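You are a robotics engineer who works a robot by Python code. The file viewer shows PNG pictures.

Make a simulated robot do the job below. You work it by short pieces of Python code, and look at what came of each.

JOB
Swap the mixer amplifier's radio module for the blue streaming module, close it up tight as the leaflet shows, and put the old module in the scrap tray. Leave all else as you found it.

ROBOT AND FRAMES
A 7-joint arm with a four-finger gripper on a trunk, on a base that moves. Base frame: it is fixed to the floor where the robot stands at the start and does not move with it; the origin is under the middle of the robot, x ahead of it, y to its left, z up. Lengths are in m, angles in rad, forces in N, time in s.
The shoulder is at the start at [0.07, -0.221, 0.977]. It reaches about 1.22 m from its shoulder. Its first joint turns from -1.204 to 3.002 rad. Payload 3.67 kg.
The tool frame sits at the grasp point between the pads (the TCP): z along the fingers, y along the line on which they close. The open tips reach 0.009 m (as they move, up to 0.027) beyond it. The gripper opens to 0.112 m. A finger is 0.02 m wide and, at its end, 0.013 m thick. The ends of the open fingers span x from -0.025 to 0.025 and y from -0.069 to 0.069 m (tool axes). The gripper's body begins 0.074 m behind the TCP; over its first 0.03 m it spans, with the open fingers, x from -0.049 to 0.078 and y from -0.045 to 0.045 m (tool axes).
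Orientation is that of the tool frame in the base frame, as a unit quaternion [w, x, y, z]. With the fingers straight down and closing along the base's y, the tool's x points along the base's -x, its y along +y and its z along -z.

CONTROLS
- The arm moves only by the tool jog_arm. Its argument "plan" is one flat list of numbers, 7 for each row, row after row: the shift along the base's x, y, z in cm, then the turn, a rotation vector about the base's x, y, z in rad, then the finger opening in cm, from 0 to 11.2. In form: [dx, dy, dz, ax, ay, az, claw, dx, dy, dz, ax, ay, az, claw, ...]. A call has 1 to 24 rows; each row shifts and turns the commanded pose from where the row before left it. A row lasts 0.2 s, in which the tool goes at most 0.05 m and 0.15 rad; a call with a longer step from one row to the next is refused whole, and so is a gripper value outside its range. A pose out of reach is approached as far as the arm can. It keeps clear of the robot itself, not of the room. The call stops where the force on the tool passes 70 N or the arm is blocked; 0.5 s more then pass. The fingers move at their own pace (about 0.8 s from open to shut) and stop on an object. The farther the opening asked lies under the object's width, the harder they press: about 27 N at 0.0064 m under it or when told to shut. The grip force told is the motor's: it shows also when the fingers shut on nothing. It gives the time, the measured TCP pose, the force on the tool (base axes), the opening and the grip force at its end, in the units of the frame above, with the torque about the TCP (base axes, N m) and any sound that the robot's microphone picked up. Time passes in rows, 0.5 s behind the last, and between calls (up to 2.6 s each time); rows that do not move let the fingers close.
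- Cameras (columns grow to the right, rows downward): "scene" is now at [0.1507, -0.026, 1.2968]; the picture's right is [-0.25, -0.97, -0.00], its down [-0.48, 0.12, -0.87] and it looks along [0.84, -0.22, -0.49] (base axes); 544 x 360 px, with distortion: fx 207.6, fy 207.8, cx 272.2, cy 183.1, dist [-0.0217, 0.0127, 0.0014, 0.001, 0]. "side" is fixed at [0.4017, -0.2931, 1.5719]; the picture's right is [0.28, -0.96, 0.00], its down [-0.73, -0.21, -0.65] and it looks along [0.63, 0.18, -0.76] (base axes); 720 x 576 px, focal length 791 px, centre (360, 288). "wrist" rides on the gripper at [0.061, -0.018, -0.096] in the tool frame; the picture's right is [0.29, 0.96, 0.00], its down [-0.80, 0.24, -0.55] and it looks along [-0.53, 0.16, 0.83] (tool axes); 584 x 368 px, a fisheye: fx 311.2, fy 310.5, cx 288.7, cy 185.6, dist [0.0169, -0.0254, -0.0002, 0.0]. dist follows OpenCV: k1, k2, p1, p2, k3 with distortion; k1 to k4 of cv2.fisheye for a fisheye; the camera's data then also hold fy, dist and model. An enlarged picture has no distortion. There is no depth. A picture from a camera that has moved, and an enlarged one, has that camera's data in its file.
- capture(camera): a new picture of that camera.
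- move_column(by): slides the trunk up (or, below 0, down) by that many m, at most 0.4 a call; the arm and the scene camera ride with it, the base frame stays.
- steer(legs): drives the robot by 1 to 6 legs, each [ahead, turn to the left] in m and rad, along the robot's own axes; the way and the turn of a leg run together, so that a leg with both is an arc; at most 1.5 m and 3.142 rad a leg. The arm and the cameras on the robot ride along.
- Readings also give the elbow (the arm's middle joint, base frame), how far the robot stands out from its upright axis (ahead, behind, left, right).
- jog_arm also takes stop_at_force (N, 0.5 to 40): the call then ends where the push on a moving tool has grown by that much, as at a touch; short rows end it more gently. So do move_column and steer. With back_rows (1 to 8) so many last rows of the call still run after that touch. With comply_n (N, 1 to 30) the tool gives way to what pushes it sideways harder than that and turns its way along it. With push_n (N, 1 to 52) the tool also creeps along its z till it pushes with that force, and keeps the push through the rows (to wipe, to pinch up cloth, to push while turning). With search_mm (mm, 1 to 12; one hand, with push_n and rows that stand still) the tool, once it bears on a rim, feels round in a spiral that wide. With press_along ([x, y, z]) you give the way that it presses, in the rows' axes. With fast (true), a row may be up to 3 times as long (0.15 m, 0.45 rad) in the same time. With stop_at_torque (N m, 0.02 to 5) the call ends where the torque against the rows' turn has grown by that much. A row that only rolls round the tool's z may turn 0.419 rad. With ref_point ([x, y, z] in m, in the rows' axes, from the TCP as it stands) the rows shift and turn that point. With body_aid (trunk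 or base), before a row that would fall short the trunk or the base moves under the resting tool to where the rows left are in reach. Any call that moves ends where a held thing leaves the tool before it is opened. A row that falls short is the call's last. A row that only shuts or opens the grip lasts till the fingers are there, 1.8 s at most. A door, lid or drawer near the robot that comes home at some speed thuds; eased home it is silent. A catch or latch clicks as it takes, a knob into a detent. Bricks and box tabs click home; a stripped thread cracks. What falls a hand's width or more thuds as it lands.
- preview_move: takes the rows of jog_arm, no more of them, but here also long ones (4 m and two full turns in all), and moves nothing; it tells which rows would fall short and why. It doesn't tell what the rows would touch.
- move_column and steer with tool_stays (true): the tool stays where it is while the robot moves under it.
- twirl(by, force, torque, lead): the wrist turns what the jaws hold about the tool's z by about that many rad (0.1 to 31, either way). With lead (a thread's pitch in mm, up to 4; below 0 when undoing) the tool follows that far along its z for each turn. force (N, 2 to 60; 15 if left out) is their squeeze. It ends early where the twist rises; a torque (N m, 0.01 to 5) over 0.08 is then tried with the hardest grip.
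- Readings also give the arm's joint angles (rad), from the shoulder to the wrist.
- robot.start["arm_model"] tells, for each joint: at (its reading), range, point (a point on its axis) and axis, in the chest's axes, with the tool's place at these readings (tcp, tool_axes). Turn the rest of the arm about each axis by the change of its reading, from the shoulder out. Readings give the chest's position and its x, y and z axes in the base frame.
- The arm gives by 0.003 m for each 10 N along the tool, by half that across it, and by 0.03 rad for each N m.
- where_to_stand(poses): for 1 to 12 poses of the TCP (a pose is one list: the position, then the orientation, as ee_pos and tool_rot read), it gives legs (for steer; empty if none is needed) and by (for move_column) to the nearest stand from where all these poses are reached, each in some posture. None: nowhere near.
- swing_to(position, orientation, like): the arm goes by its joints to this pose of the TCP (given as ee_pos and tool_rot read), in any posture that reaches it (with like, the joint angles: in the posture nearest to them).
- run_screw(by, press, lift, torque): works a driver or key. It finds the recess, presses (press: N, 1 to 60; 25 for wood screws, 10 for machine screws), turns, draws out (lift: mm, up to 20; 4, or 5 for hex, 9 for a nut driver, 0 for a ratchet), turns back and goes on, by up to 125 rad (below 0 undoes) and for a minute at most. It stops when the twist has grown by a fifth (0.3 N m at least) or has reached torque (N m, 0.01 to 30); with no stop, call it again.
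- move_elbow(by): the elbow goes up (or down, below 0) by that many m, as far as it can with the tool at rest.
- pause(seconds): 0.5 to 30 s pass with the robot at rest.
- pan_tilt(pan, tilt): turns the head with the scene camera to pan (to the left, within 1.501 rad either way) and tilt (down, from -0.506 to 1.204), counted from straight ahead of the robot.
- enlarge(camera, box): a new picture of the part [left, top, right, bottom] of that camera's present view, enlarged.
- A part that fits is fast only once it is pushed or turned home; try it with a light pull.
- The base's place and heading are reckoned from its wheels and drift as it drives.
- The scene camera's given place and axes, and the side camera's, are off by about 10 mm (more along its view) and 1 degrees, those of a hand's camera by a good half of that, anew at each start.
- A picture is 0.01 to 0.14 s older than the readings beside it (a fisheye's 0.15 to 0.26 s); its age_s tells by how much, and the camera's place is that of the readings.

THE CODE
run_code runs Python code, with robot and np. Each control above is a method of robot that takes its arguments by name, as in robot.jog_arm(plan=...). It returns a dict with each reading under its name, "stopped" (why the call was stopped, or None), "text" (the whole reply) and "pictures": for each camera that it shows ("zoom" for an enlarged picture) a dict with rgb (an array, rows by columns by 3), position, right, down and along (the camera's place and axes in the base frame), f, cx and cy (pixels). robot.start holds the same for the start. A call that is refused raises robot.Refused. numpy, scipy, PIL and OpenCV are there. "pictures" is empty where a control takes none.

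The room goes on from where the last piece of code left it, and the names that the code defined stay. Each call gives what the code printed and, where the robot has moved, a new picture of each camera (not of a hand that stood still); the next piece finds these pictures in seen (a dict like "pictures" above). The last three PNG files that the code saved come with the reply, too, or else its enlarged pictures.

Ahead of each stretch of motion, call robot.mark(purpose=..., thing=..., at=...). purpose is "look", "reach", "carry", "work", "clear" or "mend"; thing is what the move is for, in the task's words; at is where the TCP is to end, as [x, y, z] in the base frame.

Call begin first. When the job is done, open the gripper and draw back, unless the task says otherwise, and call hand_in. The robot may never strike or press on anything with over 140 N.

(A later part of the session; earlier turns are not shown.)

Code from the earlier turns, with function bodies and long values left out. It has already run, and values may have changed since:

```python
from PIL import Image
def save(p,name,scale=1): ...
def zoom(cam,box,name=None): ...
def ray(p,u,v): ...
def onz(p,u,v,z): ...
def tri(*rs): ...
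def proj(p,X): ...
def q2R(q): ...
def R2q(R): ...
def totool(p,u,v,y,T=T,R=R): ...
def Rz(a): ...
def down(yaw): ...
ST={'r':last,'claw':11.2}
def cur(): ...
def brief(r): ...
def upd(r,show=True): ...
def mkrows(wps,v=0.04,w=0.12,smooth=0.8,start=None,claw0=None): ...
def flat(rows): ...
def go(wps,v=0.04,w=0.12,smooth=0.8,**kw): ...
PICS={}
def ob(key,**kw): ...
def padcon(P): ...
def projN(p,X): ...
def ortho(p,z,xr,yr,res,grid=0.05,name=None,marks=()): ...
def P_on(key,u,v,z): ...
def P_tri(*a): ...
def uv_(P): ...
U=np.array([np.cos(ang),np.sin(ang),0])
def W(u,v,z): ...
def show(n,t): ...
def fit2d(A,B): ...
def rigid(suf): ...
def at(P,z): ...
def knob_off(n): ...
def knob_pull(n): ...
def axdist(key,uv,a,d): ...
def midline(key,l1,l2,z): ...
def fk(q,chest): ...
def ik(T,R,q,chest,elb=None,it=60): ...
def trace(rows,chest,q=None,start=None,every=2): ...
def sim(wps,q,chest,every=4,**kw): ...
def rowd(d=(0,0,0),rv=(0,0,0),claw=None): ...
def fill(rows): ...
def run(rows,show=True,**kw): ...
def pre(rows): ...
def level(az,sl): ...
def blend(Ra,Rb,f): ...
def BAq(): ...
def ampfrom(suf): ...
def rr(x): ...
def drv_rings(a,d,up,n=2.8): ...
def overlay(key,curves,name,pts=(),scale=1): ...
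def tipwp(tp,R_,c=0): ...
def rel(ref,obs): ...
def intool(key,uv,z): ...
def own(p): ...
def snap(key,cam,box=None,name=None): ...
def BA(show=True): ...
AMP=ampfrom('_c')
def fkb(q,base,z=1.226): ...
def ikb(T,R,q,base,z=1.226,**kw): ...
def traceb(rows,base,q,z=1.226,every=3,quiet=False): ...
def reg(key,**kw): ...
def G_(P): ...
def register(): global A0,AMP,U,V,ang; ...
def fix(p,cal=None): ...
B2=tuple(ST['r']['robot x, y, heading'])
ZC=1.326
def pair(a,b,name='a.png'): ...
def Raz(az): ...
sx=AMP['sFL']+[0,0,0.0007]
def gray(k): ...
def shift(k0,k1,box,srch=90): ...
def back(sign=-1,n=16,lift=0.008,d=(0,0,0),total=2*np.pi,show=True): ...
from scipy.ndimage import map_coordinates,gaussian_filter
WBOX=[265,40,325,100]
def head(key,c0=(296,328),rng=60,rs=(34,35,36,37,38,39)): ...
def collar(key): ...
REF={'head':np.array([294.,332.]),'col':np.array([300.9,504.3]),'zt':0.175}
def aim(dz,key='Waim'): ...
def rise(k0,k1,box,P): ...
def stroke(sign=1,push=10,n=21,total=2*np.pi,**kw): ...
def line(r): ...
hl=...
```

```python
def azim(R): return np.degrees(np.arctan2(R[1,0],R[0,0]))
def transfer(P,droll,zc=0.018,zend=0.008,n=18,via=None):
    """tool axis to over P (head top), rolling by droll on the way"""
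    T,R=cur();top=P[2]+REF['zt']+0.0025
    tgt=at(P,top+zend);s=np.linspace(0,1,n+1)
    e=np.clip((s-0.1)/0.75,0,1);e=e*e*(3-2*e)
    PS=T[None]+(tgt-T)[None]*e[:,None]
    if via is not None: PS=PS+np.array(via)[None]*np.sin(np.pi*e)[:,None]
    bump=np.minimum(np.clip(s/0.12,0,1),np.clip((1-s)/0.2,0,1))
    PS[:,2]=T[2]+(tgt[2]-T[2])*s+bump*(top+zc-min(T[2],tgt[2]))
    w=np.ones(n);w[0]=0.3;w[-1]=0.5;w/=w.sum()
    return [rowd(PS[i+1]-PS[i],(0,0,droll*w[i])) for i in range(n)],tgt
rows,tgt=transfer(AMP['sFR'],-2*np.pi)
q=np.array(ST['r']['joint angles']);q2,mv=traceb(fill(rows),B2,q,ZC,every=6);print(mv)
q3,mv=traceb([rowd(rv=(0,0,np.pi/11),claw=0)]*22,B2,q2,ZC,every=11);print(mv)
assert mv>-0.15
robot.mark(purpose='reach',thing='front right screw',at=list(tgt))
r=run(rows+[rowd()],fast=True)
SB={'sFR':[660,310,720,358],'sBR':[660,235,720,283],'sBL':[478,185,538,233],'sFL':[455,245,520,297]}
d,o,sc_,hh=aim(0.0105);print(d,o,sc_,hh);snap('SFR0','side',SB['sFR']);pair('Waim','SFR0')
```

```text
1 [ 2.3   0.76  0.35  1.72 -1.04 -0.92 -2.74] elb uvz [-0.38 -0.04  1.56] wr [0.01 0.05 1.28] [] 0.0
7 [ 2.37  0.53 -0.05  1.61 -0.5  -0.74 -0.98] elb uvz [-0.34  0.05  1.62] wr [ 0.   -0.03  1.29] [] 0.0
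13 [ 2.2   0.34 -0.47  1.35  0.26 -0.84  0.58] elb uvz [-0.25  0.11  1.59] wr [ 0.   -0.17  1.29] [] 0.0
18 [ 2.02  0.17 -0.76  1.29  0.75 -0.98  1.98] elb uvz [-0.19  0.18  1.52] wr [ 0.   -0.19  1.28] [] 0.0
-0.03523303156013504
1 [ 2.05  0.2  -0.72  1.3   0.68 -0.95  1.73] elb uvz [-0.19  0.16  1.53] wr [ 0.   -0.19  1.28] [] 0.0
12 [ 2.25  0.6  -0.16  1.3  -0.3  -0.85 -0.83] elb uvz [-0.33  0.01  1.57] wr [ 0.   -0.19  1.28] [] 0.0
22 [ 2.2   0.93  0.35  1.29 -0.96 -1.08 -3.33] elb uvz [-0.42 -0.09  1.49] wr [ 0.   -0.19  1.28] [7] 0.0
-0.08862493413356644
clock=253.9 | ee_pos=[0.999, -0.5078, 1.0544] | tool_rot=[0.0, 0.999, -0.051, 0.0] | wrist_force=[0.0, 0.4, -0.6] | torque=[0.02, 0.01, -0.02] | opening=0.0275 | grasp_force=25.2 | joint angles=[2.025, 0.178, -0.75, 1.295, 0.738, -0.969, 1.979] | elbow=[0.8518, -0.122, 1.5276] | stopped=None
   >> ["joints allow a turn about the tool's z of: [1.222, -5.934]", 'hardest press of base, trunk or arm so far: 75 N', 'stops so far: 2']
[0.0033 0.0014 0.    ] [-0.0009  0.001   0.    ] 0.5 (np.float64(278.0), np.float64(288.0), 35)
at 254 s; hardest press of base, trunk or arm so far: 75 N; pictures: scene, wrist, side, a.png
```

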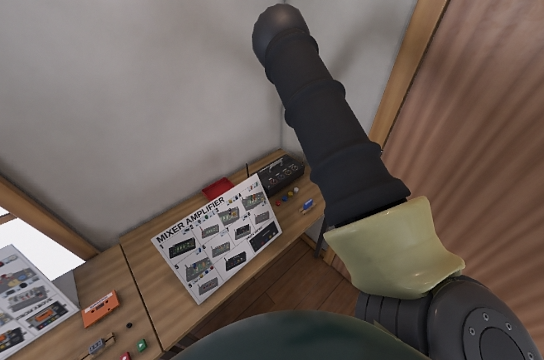

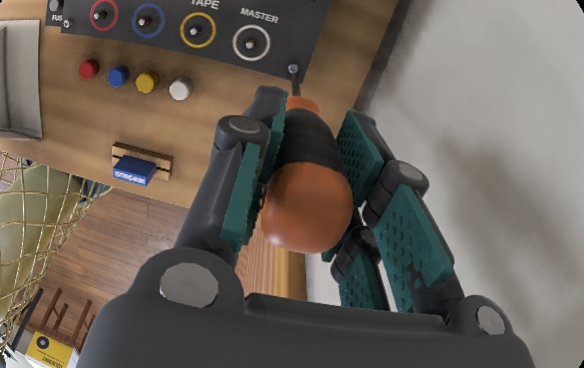

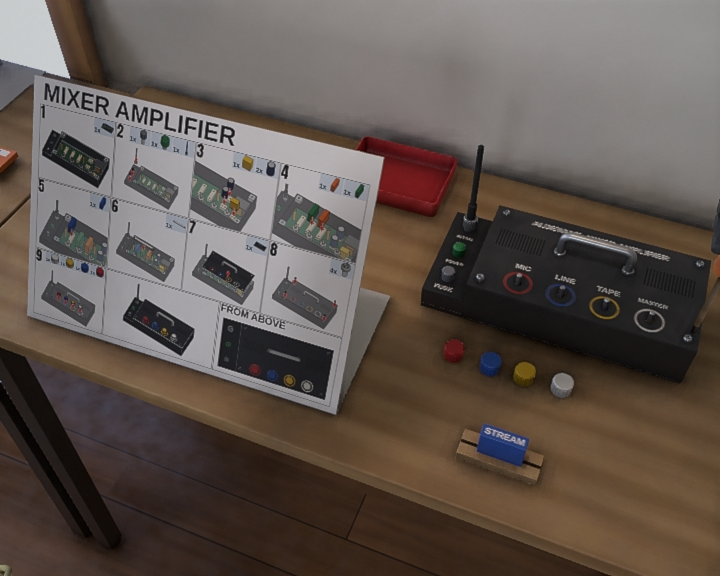

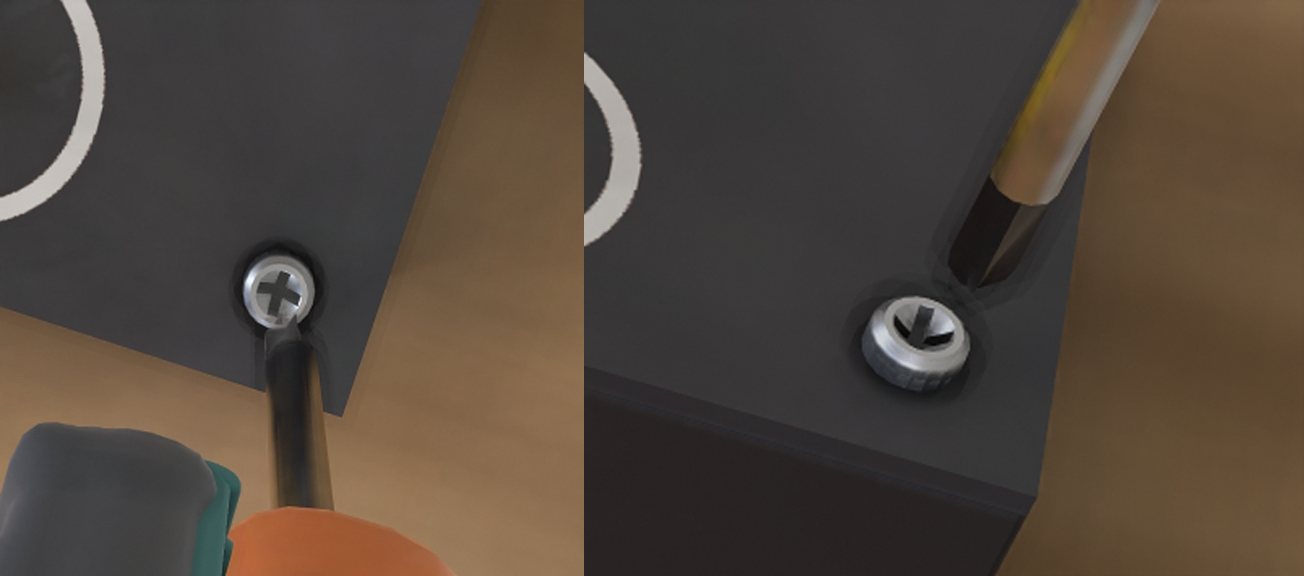

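```python
tp,e=rel(AMP['sFR'],[('Waim',(279,292),(287,333)),('SFR0',(337,323),(388,288))]);print(tp-AMP['sFR'],e)
dd_=-(tp-AMP['sFR']);dd_[2]+=0.003
run([rowd(dd_*0.6,(0,0,-np.radians(6))),rowd(dd_*0.4,(0,0,-np.radians(6)))],show=False)
d,o,sc_,hh=aim(0.0055);print(d,o,sc_,hh);assert np.linalg.norm(d)<0.003
if np.linalg.norm(d)>0.001: run([rowd(d)],show=False)
robot.mark(purpose='work',thing='front right screw: undo',at=list(cur()[0]-[0,0,0.005]))
tot=np.radians(345)
r=run([rowd([0,0,-0.003]),rowd(),rowd(),rowd(rv=(0,0,0.08)),rowd(rv=(0,0,0.15))]+[rowd(rv=(0,0,(tot-0.23)/19))]*19,push_n=14,show=False);print(line(r))
snap('Wx','wrist',WBOX);snap('Sx','side',SB['sFR']);pair('Wx','Sx');print(rise('SFR0','Sx',(275,348,385,392),AMP['sFR']))
```

```text
[-0.0025 -0.0016  0.0092] [0.0002369667996097565, 0.0002369667996096276]
[ 0.0008 -0.0007  0.    ] [-0.0007  0.0012  0.    ] 0.5 (np.float64(289.0), np.float64(320.0), 35)
t=261.1 z=1.0412 F=[-0.5, 0.8, 12.2] M=[0.06, 0.06, 0.02] op=0.0275 j7=-2.889 elbv=-0.08 []
(np.float64(0.557213820606773), (3.2, -3.6, 0.94))
at 261 s; hardest press of base, trunk or arm so far: 75 N; pictures: scene, wrist, side, a.png
```

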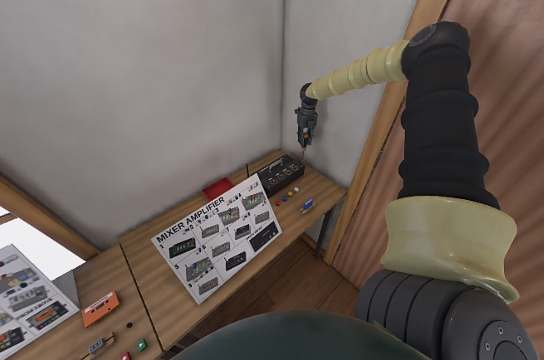

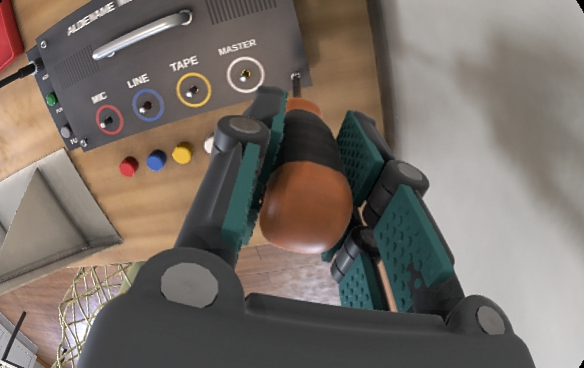

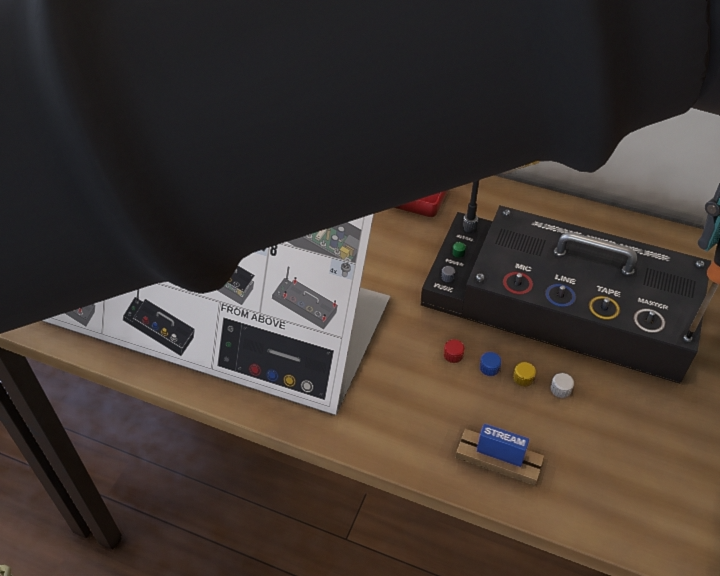

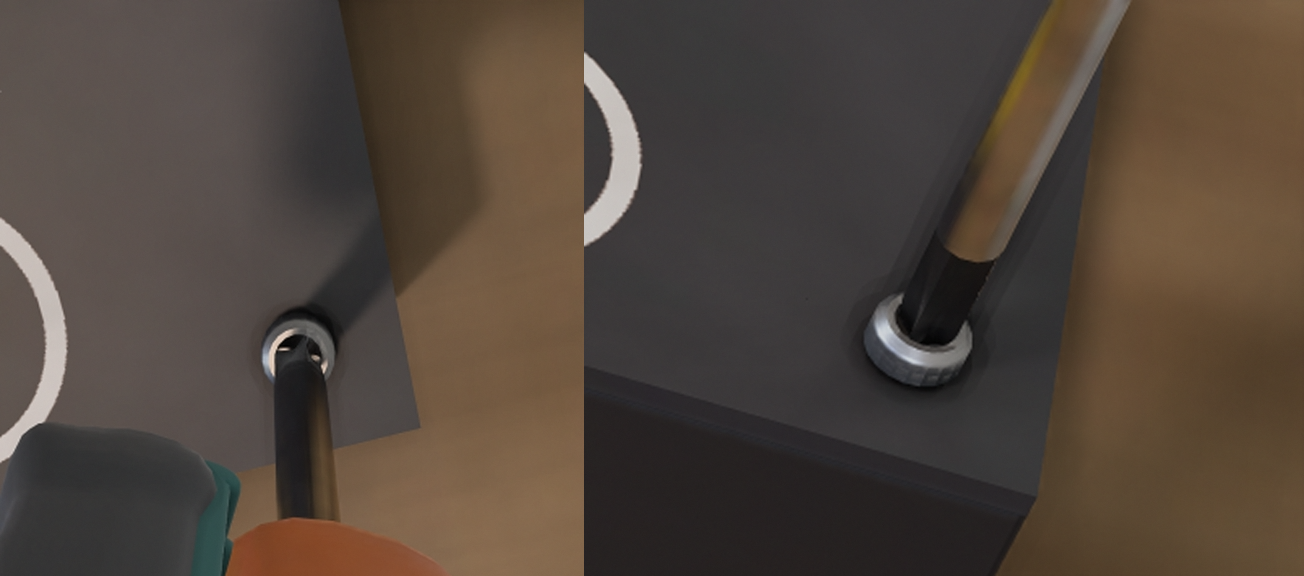

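```python
def newref(ztop):
    snap('Weng','wrist',WBOX);sc_,x,y,r_=head('Weng')
    if sc_>0.3:
        REF['head']=np.array([x,y]);REF['col']=np.array(collar('Weng'));REF['zt']=0.6*REF['zt']+0.4*(PICS['Weng']['T'][2]-ztop)
    o=intool('Weng',REF['head']+[2,3],REF['zt']);return np.round(o*1000,1)
RB={'sFR':(275,348,385,392)}
def more(n,k0,box,hl,strokes,tot=2*np.pi):
    for i in range(strokes):
        print('  tip in hand',newref(AMP[n][2]+hl/1000))
        r=back(show=False,total=tot);print(line(r))
        d,o,sc_,hh=aim(0.0053);print('  aim',d,round(sc_,2),hh)
        assert sc_>0.25 and np.linalg.norm(d)<0.0045
        if np.linalg.norm(d)>0.0012: run([rowd(d)],show=False)
        r=stroke(total=tot,n=int(np.ceil(tot/0.3)));print(line(r))
        snap('Sx','side',SB[n]);h,s=rise(k0,'Sx',box,AMP[n]);print('  rise',round(h,2),s)
        if r['stopped'] or h-hl<0.3: hl=h;break
        hl=h
    snap('Wx','wrist',WBOX);pair('Wx','Sx');return hl
hFR=more('sFR','SFR0',RB['sFR'],0.56,2)
```

```text
tip in hand [ -2.1   1.5 173.6]
t=265.2 z=1.0428 F=[0.6, -0.5, -0.8] M=[0.05, -0.05, 0.0] op=0.0275 j7=2.41 elbv=0.19 []
  aim [-0.001  -0.0003  0.    ] 0.5 (np.float64(286.0), np.float64(340.0), 36)
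t=271.1 z=1.0422 F=[0.6, 1.4, 9.4] M=[0.16, -0.12, -0.02] op=0.0275 j7=-2.887 elbv=-0.08 []
  rise 0.74 (3.8, -4.8, 0.94)
at 271 s; hardest press of base, trunk or arm so far: 75 N; pictures: scene, wrist, side, a.png
```

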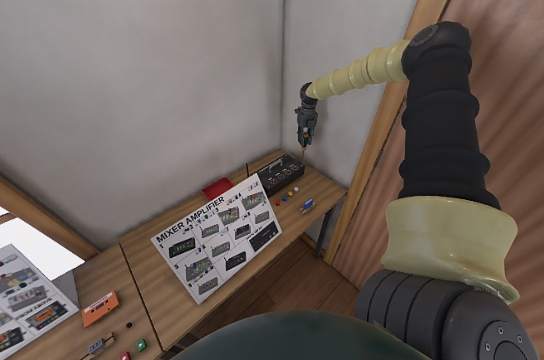

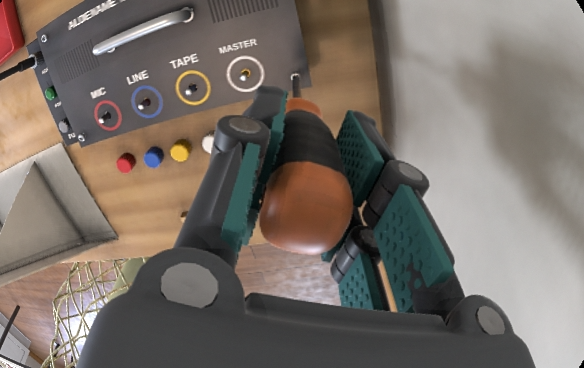

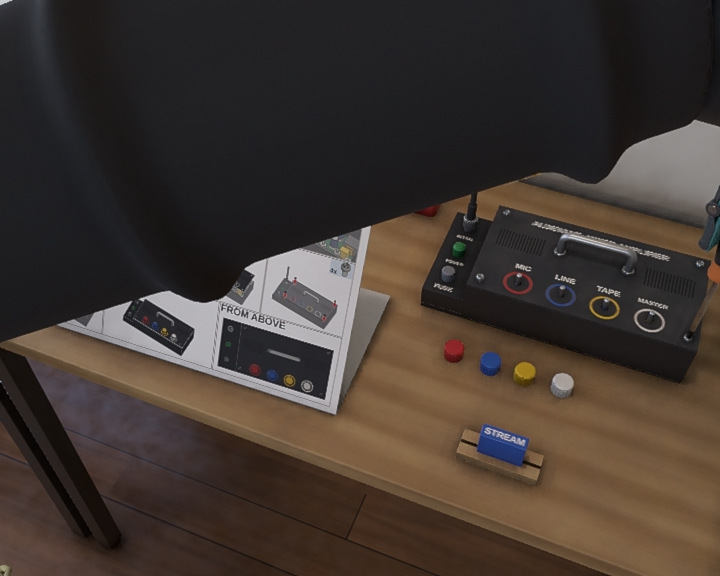

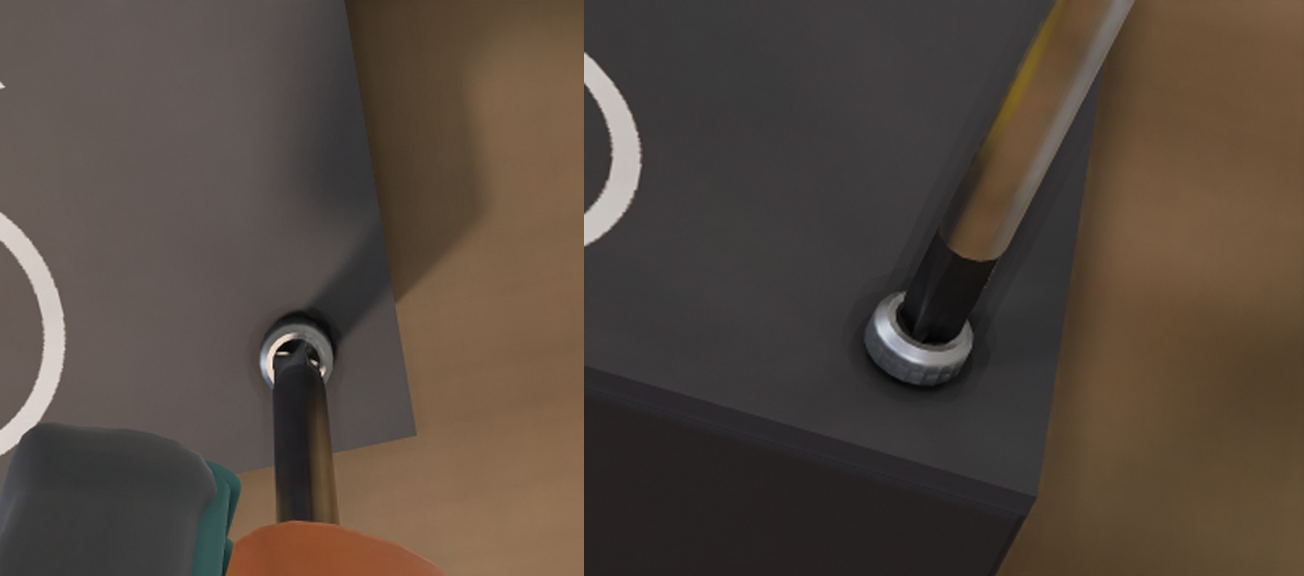

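```python
def stroke(sign=1,push=10,n=21,total=2*np.pi,dn=0.005,**kw):
    return run([rowd([0,0,-dn]),rowd(),rowd()]+[rowd(rv=(0,0,sign*total/n))]*n,push_n=push,show=False,**kw)
def more(n,k0,box,hl,strokes,tot=2*np.pi,lift=0.0115):
    for i in range(strokes):
        print('  tip in hand',newref(AMP[n][2]+hl/1000))
        r=back(show=False,total=tot,lift=lift,n=int(np.ceil(tot/0.4)));print(line(r))
        d,o,sc_,hh=aim(0.0075);snap('Sx','side',SB[n]);print('  aim',d,round(sc_,2),hh,'after back',round(rise(k0,'Sx',box,AMP[n])[0],2))
        assert sc_>0.25 and np.linalg.norm(d)<0.0045
        if np.linalg.norm(d)>0.0012: run([rowd(d)],show=False)
        r=stroke(total=tot,n=int(np.ceil(tot/0.3)));print(line(r))
        snap('Sx','side',SB[n]);h,s=rise(k0,'Sx',box,AMP[n]);print('  rise',round(h,2),s)
        if r['stopped'] or h-hl<0.3*tot/6.28: hl=h;break
        hl=h
    snap('Wx','wrist',WBOX);pair('Wx','Sx');return hl
hFR=more('sFR','SFR0',RB['sFR'],0.74,2)
```

```text
tip in hand [ -2.5   1.3 172.4]
t=275.2 z=1.049 F=[-0.6, 0.5, 0.0] M=[-0.01, -0.01, -0.01] op=0.0275 j7=2.409 elbv=0.19 []
  aim [0.0017 0.0003 0.    ] 0.5 (np.float64(287.0), np.float64(331.0), 35) after back 0.9
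t=281.5 z=1.0424 F=[-1.0, -0.4, 8.9] M=[-0.02, 0.12, -0.01] op=0.0275 j7=-2.883 elbv=-0.08 []
  rise 1.49 (6.8, -9.6, 0.93)
  tip in hand [ -1.2   0.9 171.9]
t=285.6 z=1.0502 F=[0.1, 0.6, -1.8] M=[0.01, -0.03, 0.0] op=0.0275 j7=2.417 elbv=0.19 []
  aim [-0.0002  0.0001  0.    ] 0.5 (np.float64(292.0), np.float64(337.0), 35) after back 1.64
t=291.5 z=1.0421 F=[-0.1, 0.7, 7.4] M=[0.16, -0.04, -0.01] op=0.0275 j7=-2.883 elbv=-0.08 []
  rise 2.26 (9.2, -14.6, 0.92)
at 291 s; hardest press of base, trunk or arm so far: 75 N; pictures: scene, wrist, side, a.png
```

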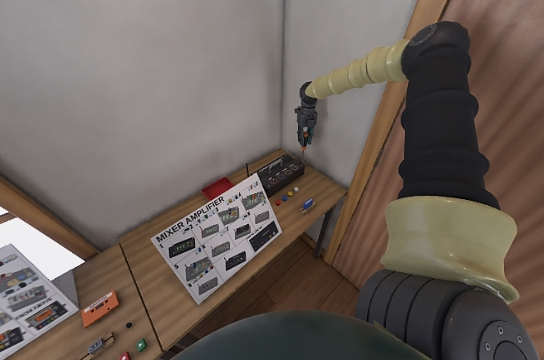

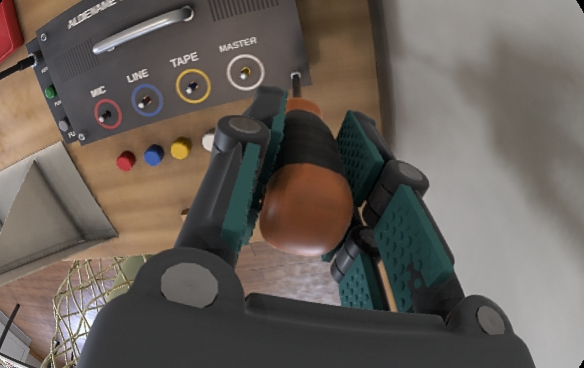

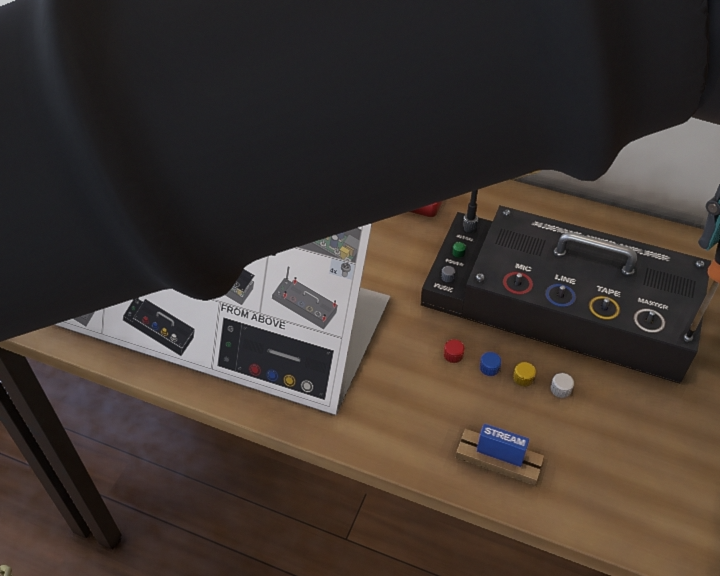

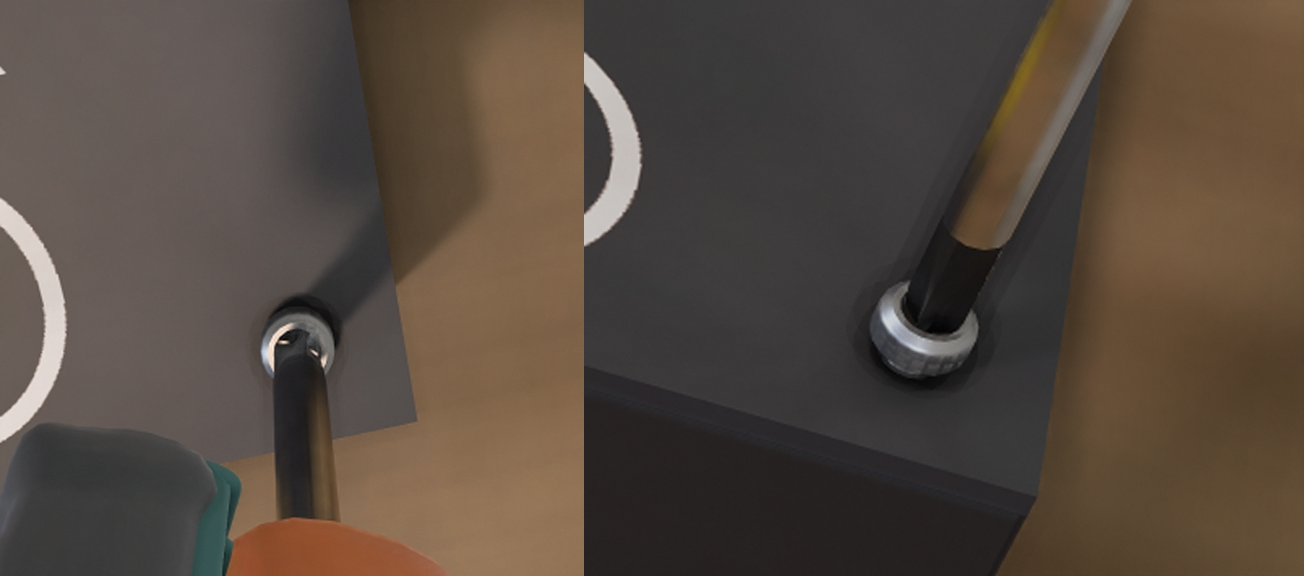

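```python
hFR=more('sFR','SFR0',RB['sFR'],hFR,3)
```

```text
tip in hand [ -0.8   1.  171.3]
t=295.6 z=1.0507 F=[-0.6, 0.4, -1.1] M=[-0.03, 0.01, -0.01] op=0.0275 j7=2.421 elbv=0.19 []
  aim [-0.0002  0.0004  0.    ] 0.5 (np.float64(293.0), np.float64(336.0), 35) after back 2.41
t=301.6 z=1.0435 F=[-0.3, 1.2, 7.2] M=[0.09, 0.22, -0.01] op=0.0275 j7=-2.882 elbv=-0.08 []
  rise 3.03 (15.6, -19.6, 0.86)
  tip in hand [ -0.1   1.1 171. ]
t=305.7 z=1.0515 F=[0.8, -1.6, -1.0] M=[-0.02, -0.02, -0.02] op=0.0275 j7=2.424 elbv=0.18 []
  aim [-0.0004  0.0001  0.    ] 0.5 (np.float64(298.0), np.float64(333.0), 35) after back 3.19
t=311.6 z=1.0432 F=[-1.7, 0.4, 9.4] M=[0.01, 0.2, 0.02] op=0.0275 j7=-2.878 elbv=-0.08 []
  rise 3.16 (15.0, -20.4, 0.86)
at 312 s; hardest press of base, trunk or arm so far: 75 N; pictures: scene, wrist, side, a.png
```

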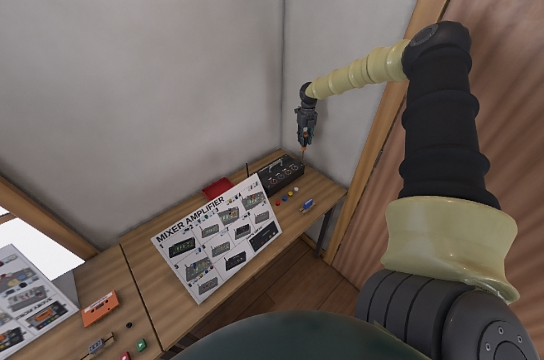

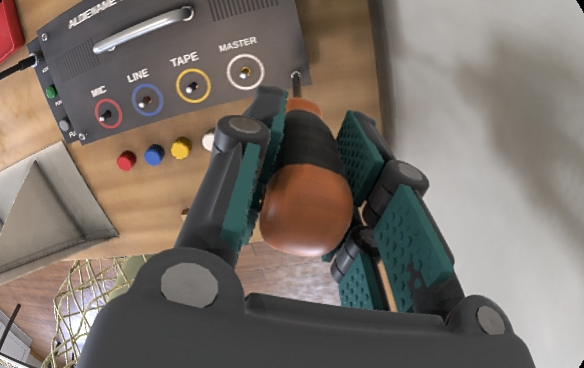

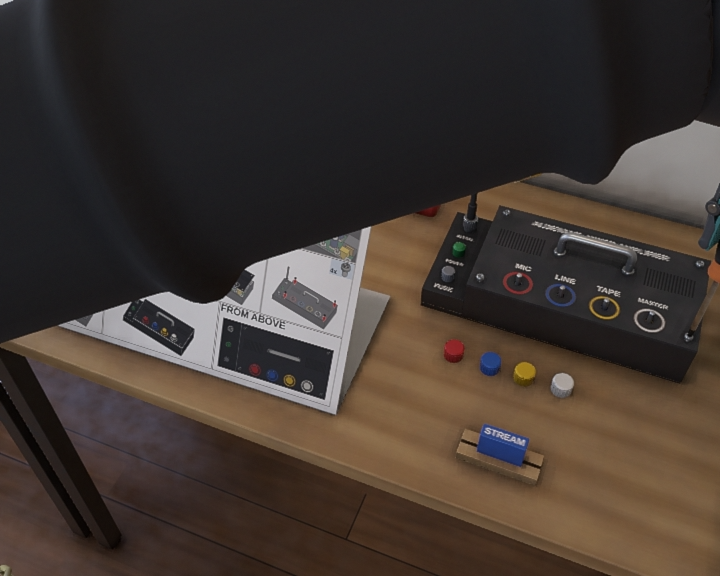

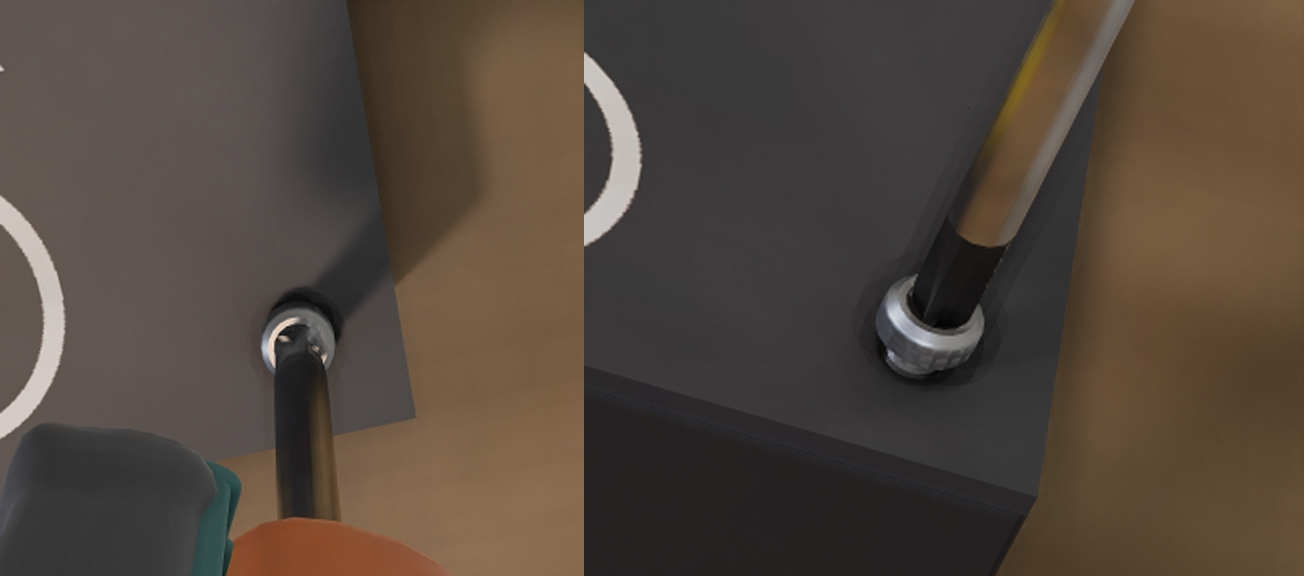

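```python
def goto_screw(n,droll,label,zend=0.007,off=(0,0,0),via=None,nrows=18):
    rows,tgt=transfer(AMP[n]+np.array(off),droll,zend=zend,via=via,n=nrows)
    q=np.array(ST['r']['joint angles']);q2,mv=traceb(fill(rows),B2,q,ZC,quiet=True);print('end q',np.round(q2,2),'min elbow v',round(mv,3));assert mv>-0.13
    robot.mark(purpose='reach',thing=label,at=list(tgt))
    f=max(ST['r']['wrist_force'][2]+1,0)
    r=run([rowd([0,0,0.0004*f+0.002])]+rows[:-1]+[list(np.array(rows[-1][:6])+[0,0,-0.2,0,0,0])+[None],rowd()],fast=True)
    d,o,sc_,hh=aim(zend+0.0025);print('aim',d,sc_,hh);return d
print(newref(AMP['sFR'][2]+0.0032))
d=goto_screw('sBR',-2*np.pi,'back right screw',off=(0.001,0.001,0))
snap('SBR0','side',SB['sBR']);pair('Waim','SBR0')
```

```text
[ -0.2   0.8 170.4]
end q [ 1.86  0.23 -0.69  0.86  0.65 -1.15  2.71] min elbow v -0.076
clock=316.1 | ee_pos=[1.1223, -0.5219, 1.0497] | tool_rot=[0.0, 0.959, -0.283, -0.002] | wrist_force=[0.5, 0.0, -1.0] | torque=[0.03, 0.01, -0.01] | opening=0.0275 | grasp_force=25.3 | joint angles=[1.862, 0.237, -0.679, 0.852, 0.641, -1.154, 2.716] | elbow=[0.8648, -0.1536, 1.4405] | stopped=None
   >> ["joints allow a turn about the tool's z of: [0.349, -6.283]", 'hardest press of base, trunk or arm so far: 75 N', 'stops so far: 2']
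aim [0.0025 0.0016 0.    ] 0.5 (np.float64(276.0), np.float64(311.0), 35)
at 316 s; hardest press of base, trunk or arm so far: 75 N; pictures: scene, wrist, side, a.png
```

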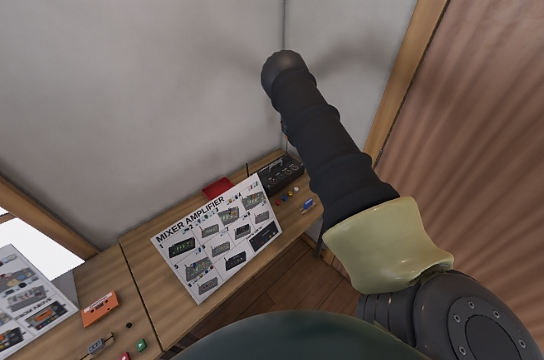

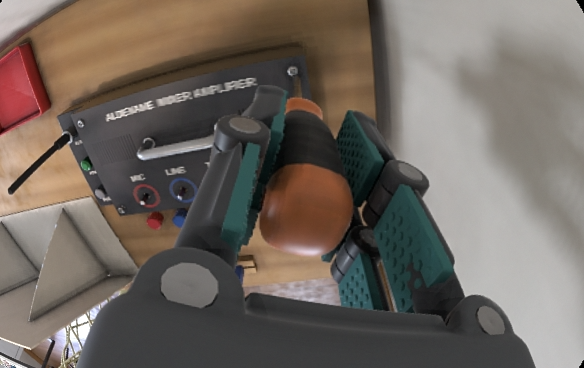

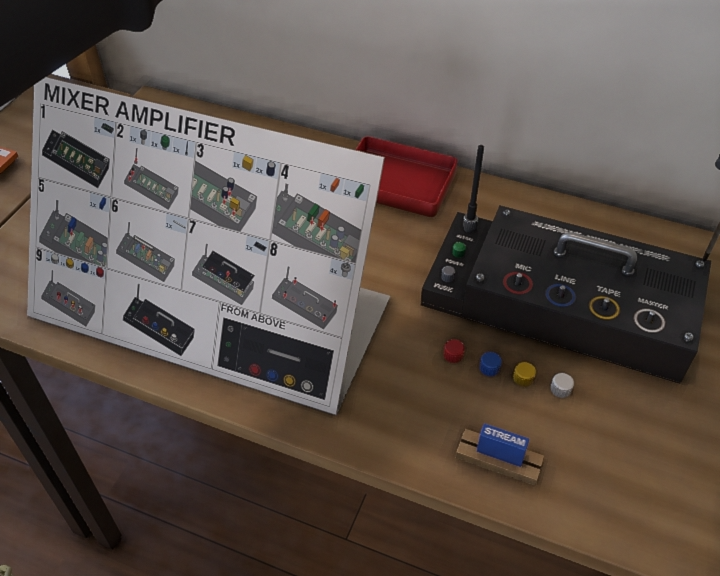

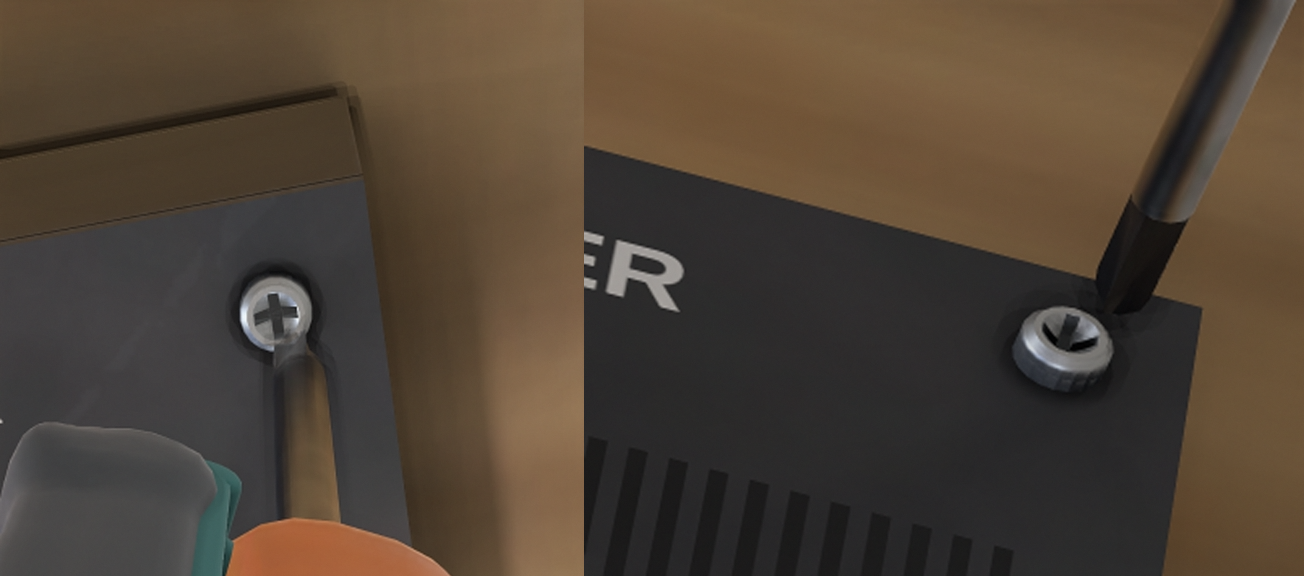

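```python
def first(n,k0,box,d,label,push=14,tot=2*np.pi,drop=0.0015):
    run([rowd(d*0.7+[0,0,-drop]),rowd(d*0.3)],show=False)
    d,o,sc_,hh=aim(0.0075);print('  aim',d,sc_,hh);assert np.linalg.norm(d)<0.003 and sc_>0.25
    if np.linalg.norm(d)>0.0012: run([rowd(d)],show=False)
    robot.mark(purpose='work',thing=label,at=list(cur()[0]-[0,0,0.007]))
    r=run([rowd([0,0,-0.005]),rowd(),rowd(rv=(0,0,0.03)),rowd(rv=(0,0,0.12)),rowd(rv=(0,0,0.2))]+[rowd(rv=(0,0,(tot-0.35)/19))]*19,push_n=push,show=False);print(line(r))
    snap('Sx','side',SB[n]);h,s=rise(k0,'Sx',box,AMP[n]);print('  rise',round(h,2),s);return h
RB['sBR']=(424,352,534,396)
hBR=first('sBR','SBR0',RB['sBR'],d,'back right screw: undo',push=12)
assert hBR>0.3
hBR=more('sBR','SBR0',RB['sBR'],hBR,3,lift=0.012)
```

```text
aim [0.0009 0.0006 0.    ] 0.5 (np.float64(287.0), np.float64(325.0), 35)
t=322.7 z=1.04 F=[-0.8, -1.2, 8.0] M=[-0.02, 0.25, 0.0] op=0.0275 j7=-3.03 elbv=-0.01 []
  rise 0.63 (2.6, -4.2, 0.95)
  tip in hand [  0.4   0.9 169.9]
t=326.7 z=1.0466 F=[-0.4, 0.2, -1.1] M=[-0.03, -0.01, -0.02] op=0.0275 j7=2.758 elbv=0.13 []
  aim [-0.0022  0.0003  0.    ] 0.5 (np.float64(300.0), np.float64(344.0), 35) after back 0.69
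t=333.1 z=1.0415 F=[-0.6, -0.6, 8.6] M=[-0.07, 0.08, -0.02] op=0.0275 j7=-3.009 elbv=-0.02 []
  rise 1.41 (5.6, -9.4, 0.95)
  tip in hand [  0.4   0.5 169.8]
t=337.2 z=1.0472 F=[0.5, 0.0, -1.0] M=[-0.05, -0.02, -0.02] op=0.0275 j7=2.751 elbv=0.13 []
  aim [-0.0011 -0.0001  0.    ] 0.5 (np.float64(299.0), np.float64(334.0), 35) after back 1.47
t=343.1 z=1.0422 F=[0.0, 0.3, 8.5] M=[0.09, -0.07, -0.01] op=0.0275 j7=-3.016 elbv=-0.02 []
  rise 2.17 (8.0, -14.4, 0.91)
  tip in hand [ -0.2   0.6 169.8]
t=347.2 z=1.0479 F=[0.0, -0.8, -0.7] M=[0.02, 0.01, 0.01] op=0.0275 j7=2.745 elbv=0.14 []
  aim [ 0.0006 -0.0006  0.    ] 0.5 (np.float64(299.0), np.float64(323.0), 35) after back 2.32
t=353.1 z=1.0432 F=[0.2, -0.4, 10.1] M=[-0.12, -0.1, -0.03] op=0.0275 j7=-3.018 elbv=-0.02 []
  rise 2.95 (10.6, -19.6, 0.88)
at 353 s; hardest press of base, trunk or arm so far: 75 N; pictures: scene, wrist, side, a.png
```

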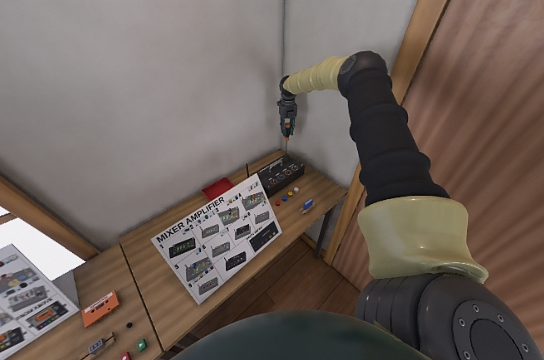

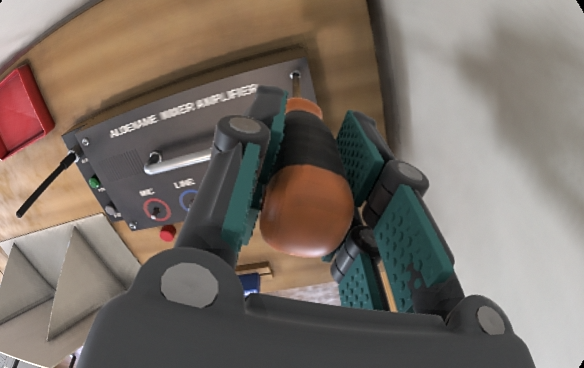

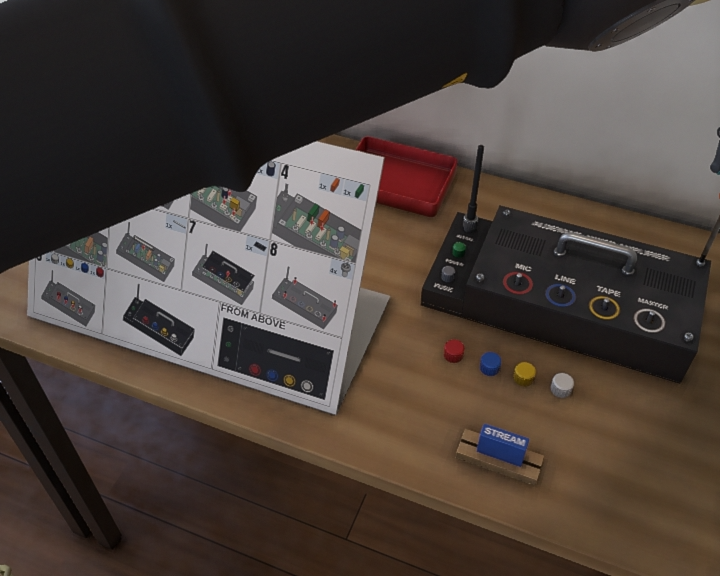

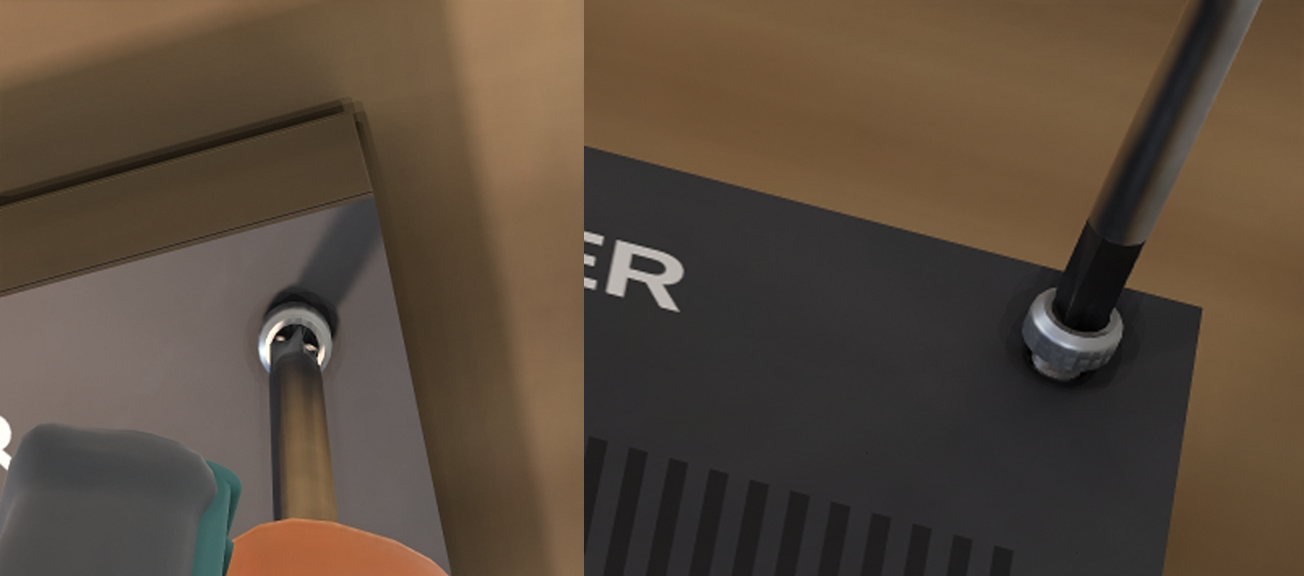

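```python
hBR=more('sBR','SBR0',RB['sBR'],hBR,1,tot=1.5*np.pi,lift=0.012)
Image.open('a.png').save('b.png')
print(newref(AMP['sBR'][2]+0.0032))
d=goto_screw('sBL',-2*np.pi+np.radians(20),'back left screw',off=(0.0,0.0,0),via=U*0.004)
snap('SBL0','side',SB['sBL']);pair('Waim','SBL0')
```

```text
tip in hand [ -0.1   0.4 169.6]
t=356.3 z=1.048 F=[-0.5, 0.5, -0.7] M=[-0.01, -0.01, -0.03] op=0.0275 j7=1.318 elbv=0.10 []
  aim [ 0.0023 -0.0007  0.    ] 0.49 (np.float64(306.0), np.float64(327.0), 37) after back 3.1
t=361.4 z=1.0432 F=[0.0, 0.4, 10.4] M=[0.05, 0.13, 0.0] op=0.0275 j7=-3.028 elbv=-0.02 []
  rise 3.4 (12.0, -22.6, 0.88)
[ -0.9   0.1 169.4]
end q [ 2.02 -0.16 -0.64  1.37  0.82 -0.96  2.38] min elbow v -0.013
clock=365.9 | ee_pos=[1.1501, -0.2761, 1.0473] | tool_rot=[0.001, 0.993, -0.116, 0.0] | wrist_force=[-1.2, 0.3, -0.6] | torque=[-0.02, -0.04, 0.01] | opening=0.0275 | grasp_force=24.7 | joint angles=[2.039, -0.145, -0.602, 1.374, 0.773, -0.93, 2.4] | elbow=[0.9048, 0.0409, 1.5357] | stopped=None
   >> ["joints allow a turn about the tool's z of: [0.698, -6.283]", 'hardest press of base, trunk or arm so far: 75 N', 'stops so far: 2']
aim [ 0.0016 -0.0014  0.    ] 0.4669302999973297 (np.float64(302.0), np.float64(319.0), 34)
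at 366 s; hardest press of base, trunk or arm so far: 75 N; pictures: scene, wrist, side, b.png, a.png
```

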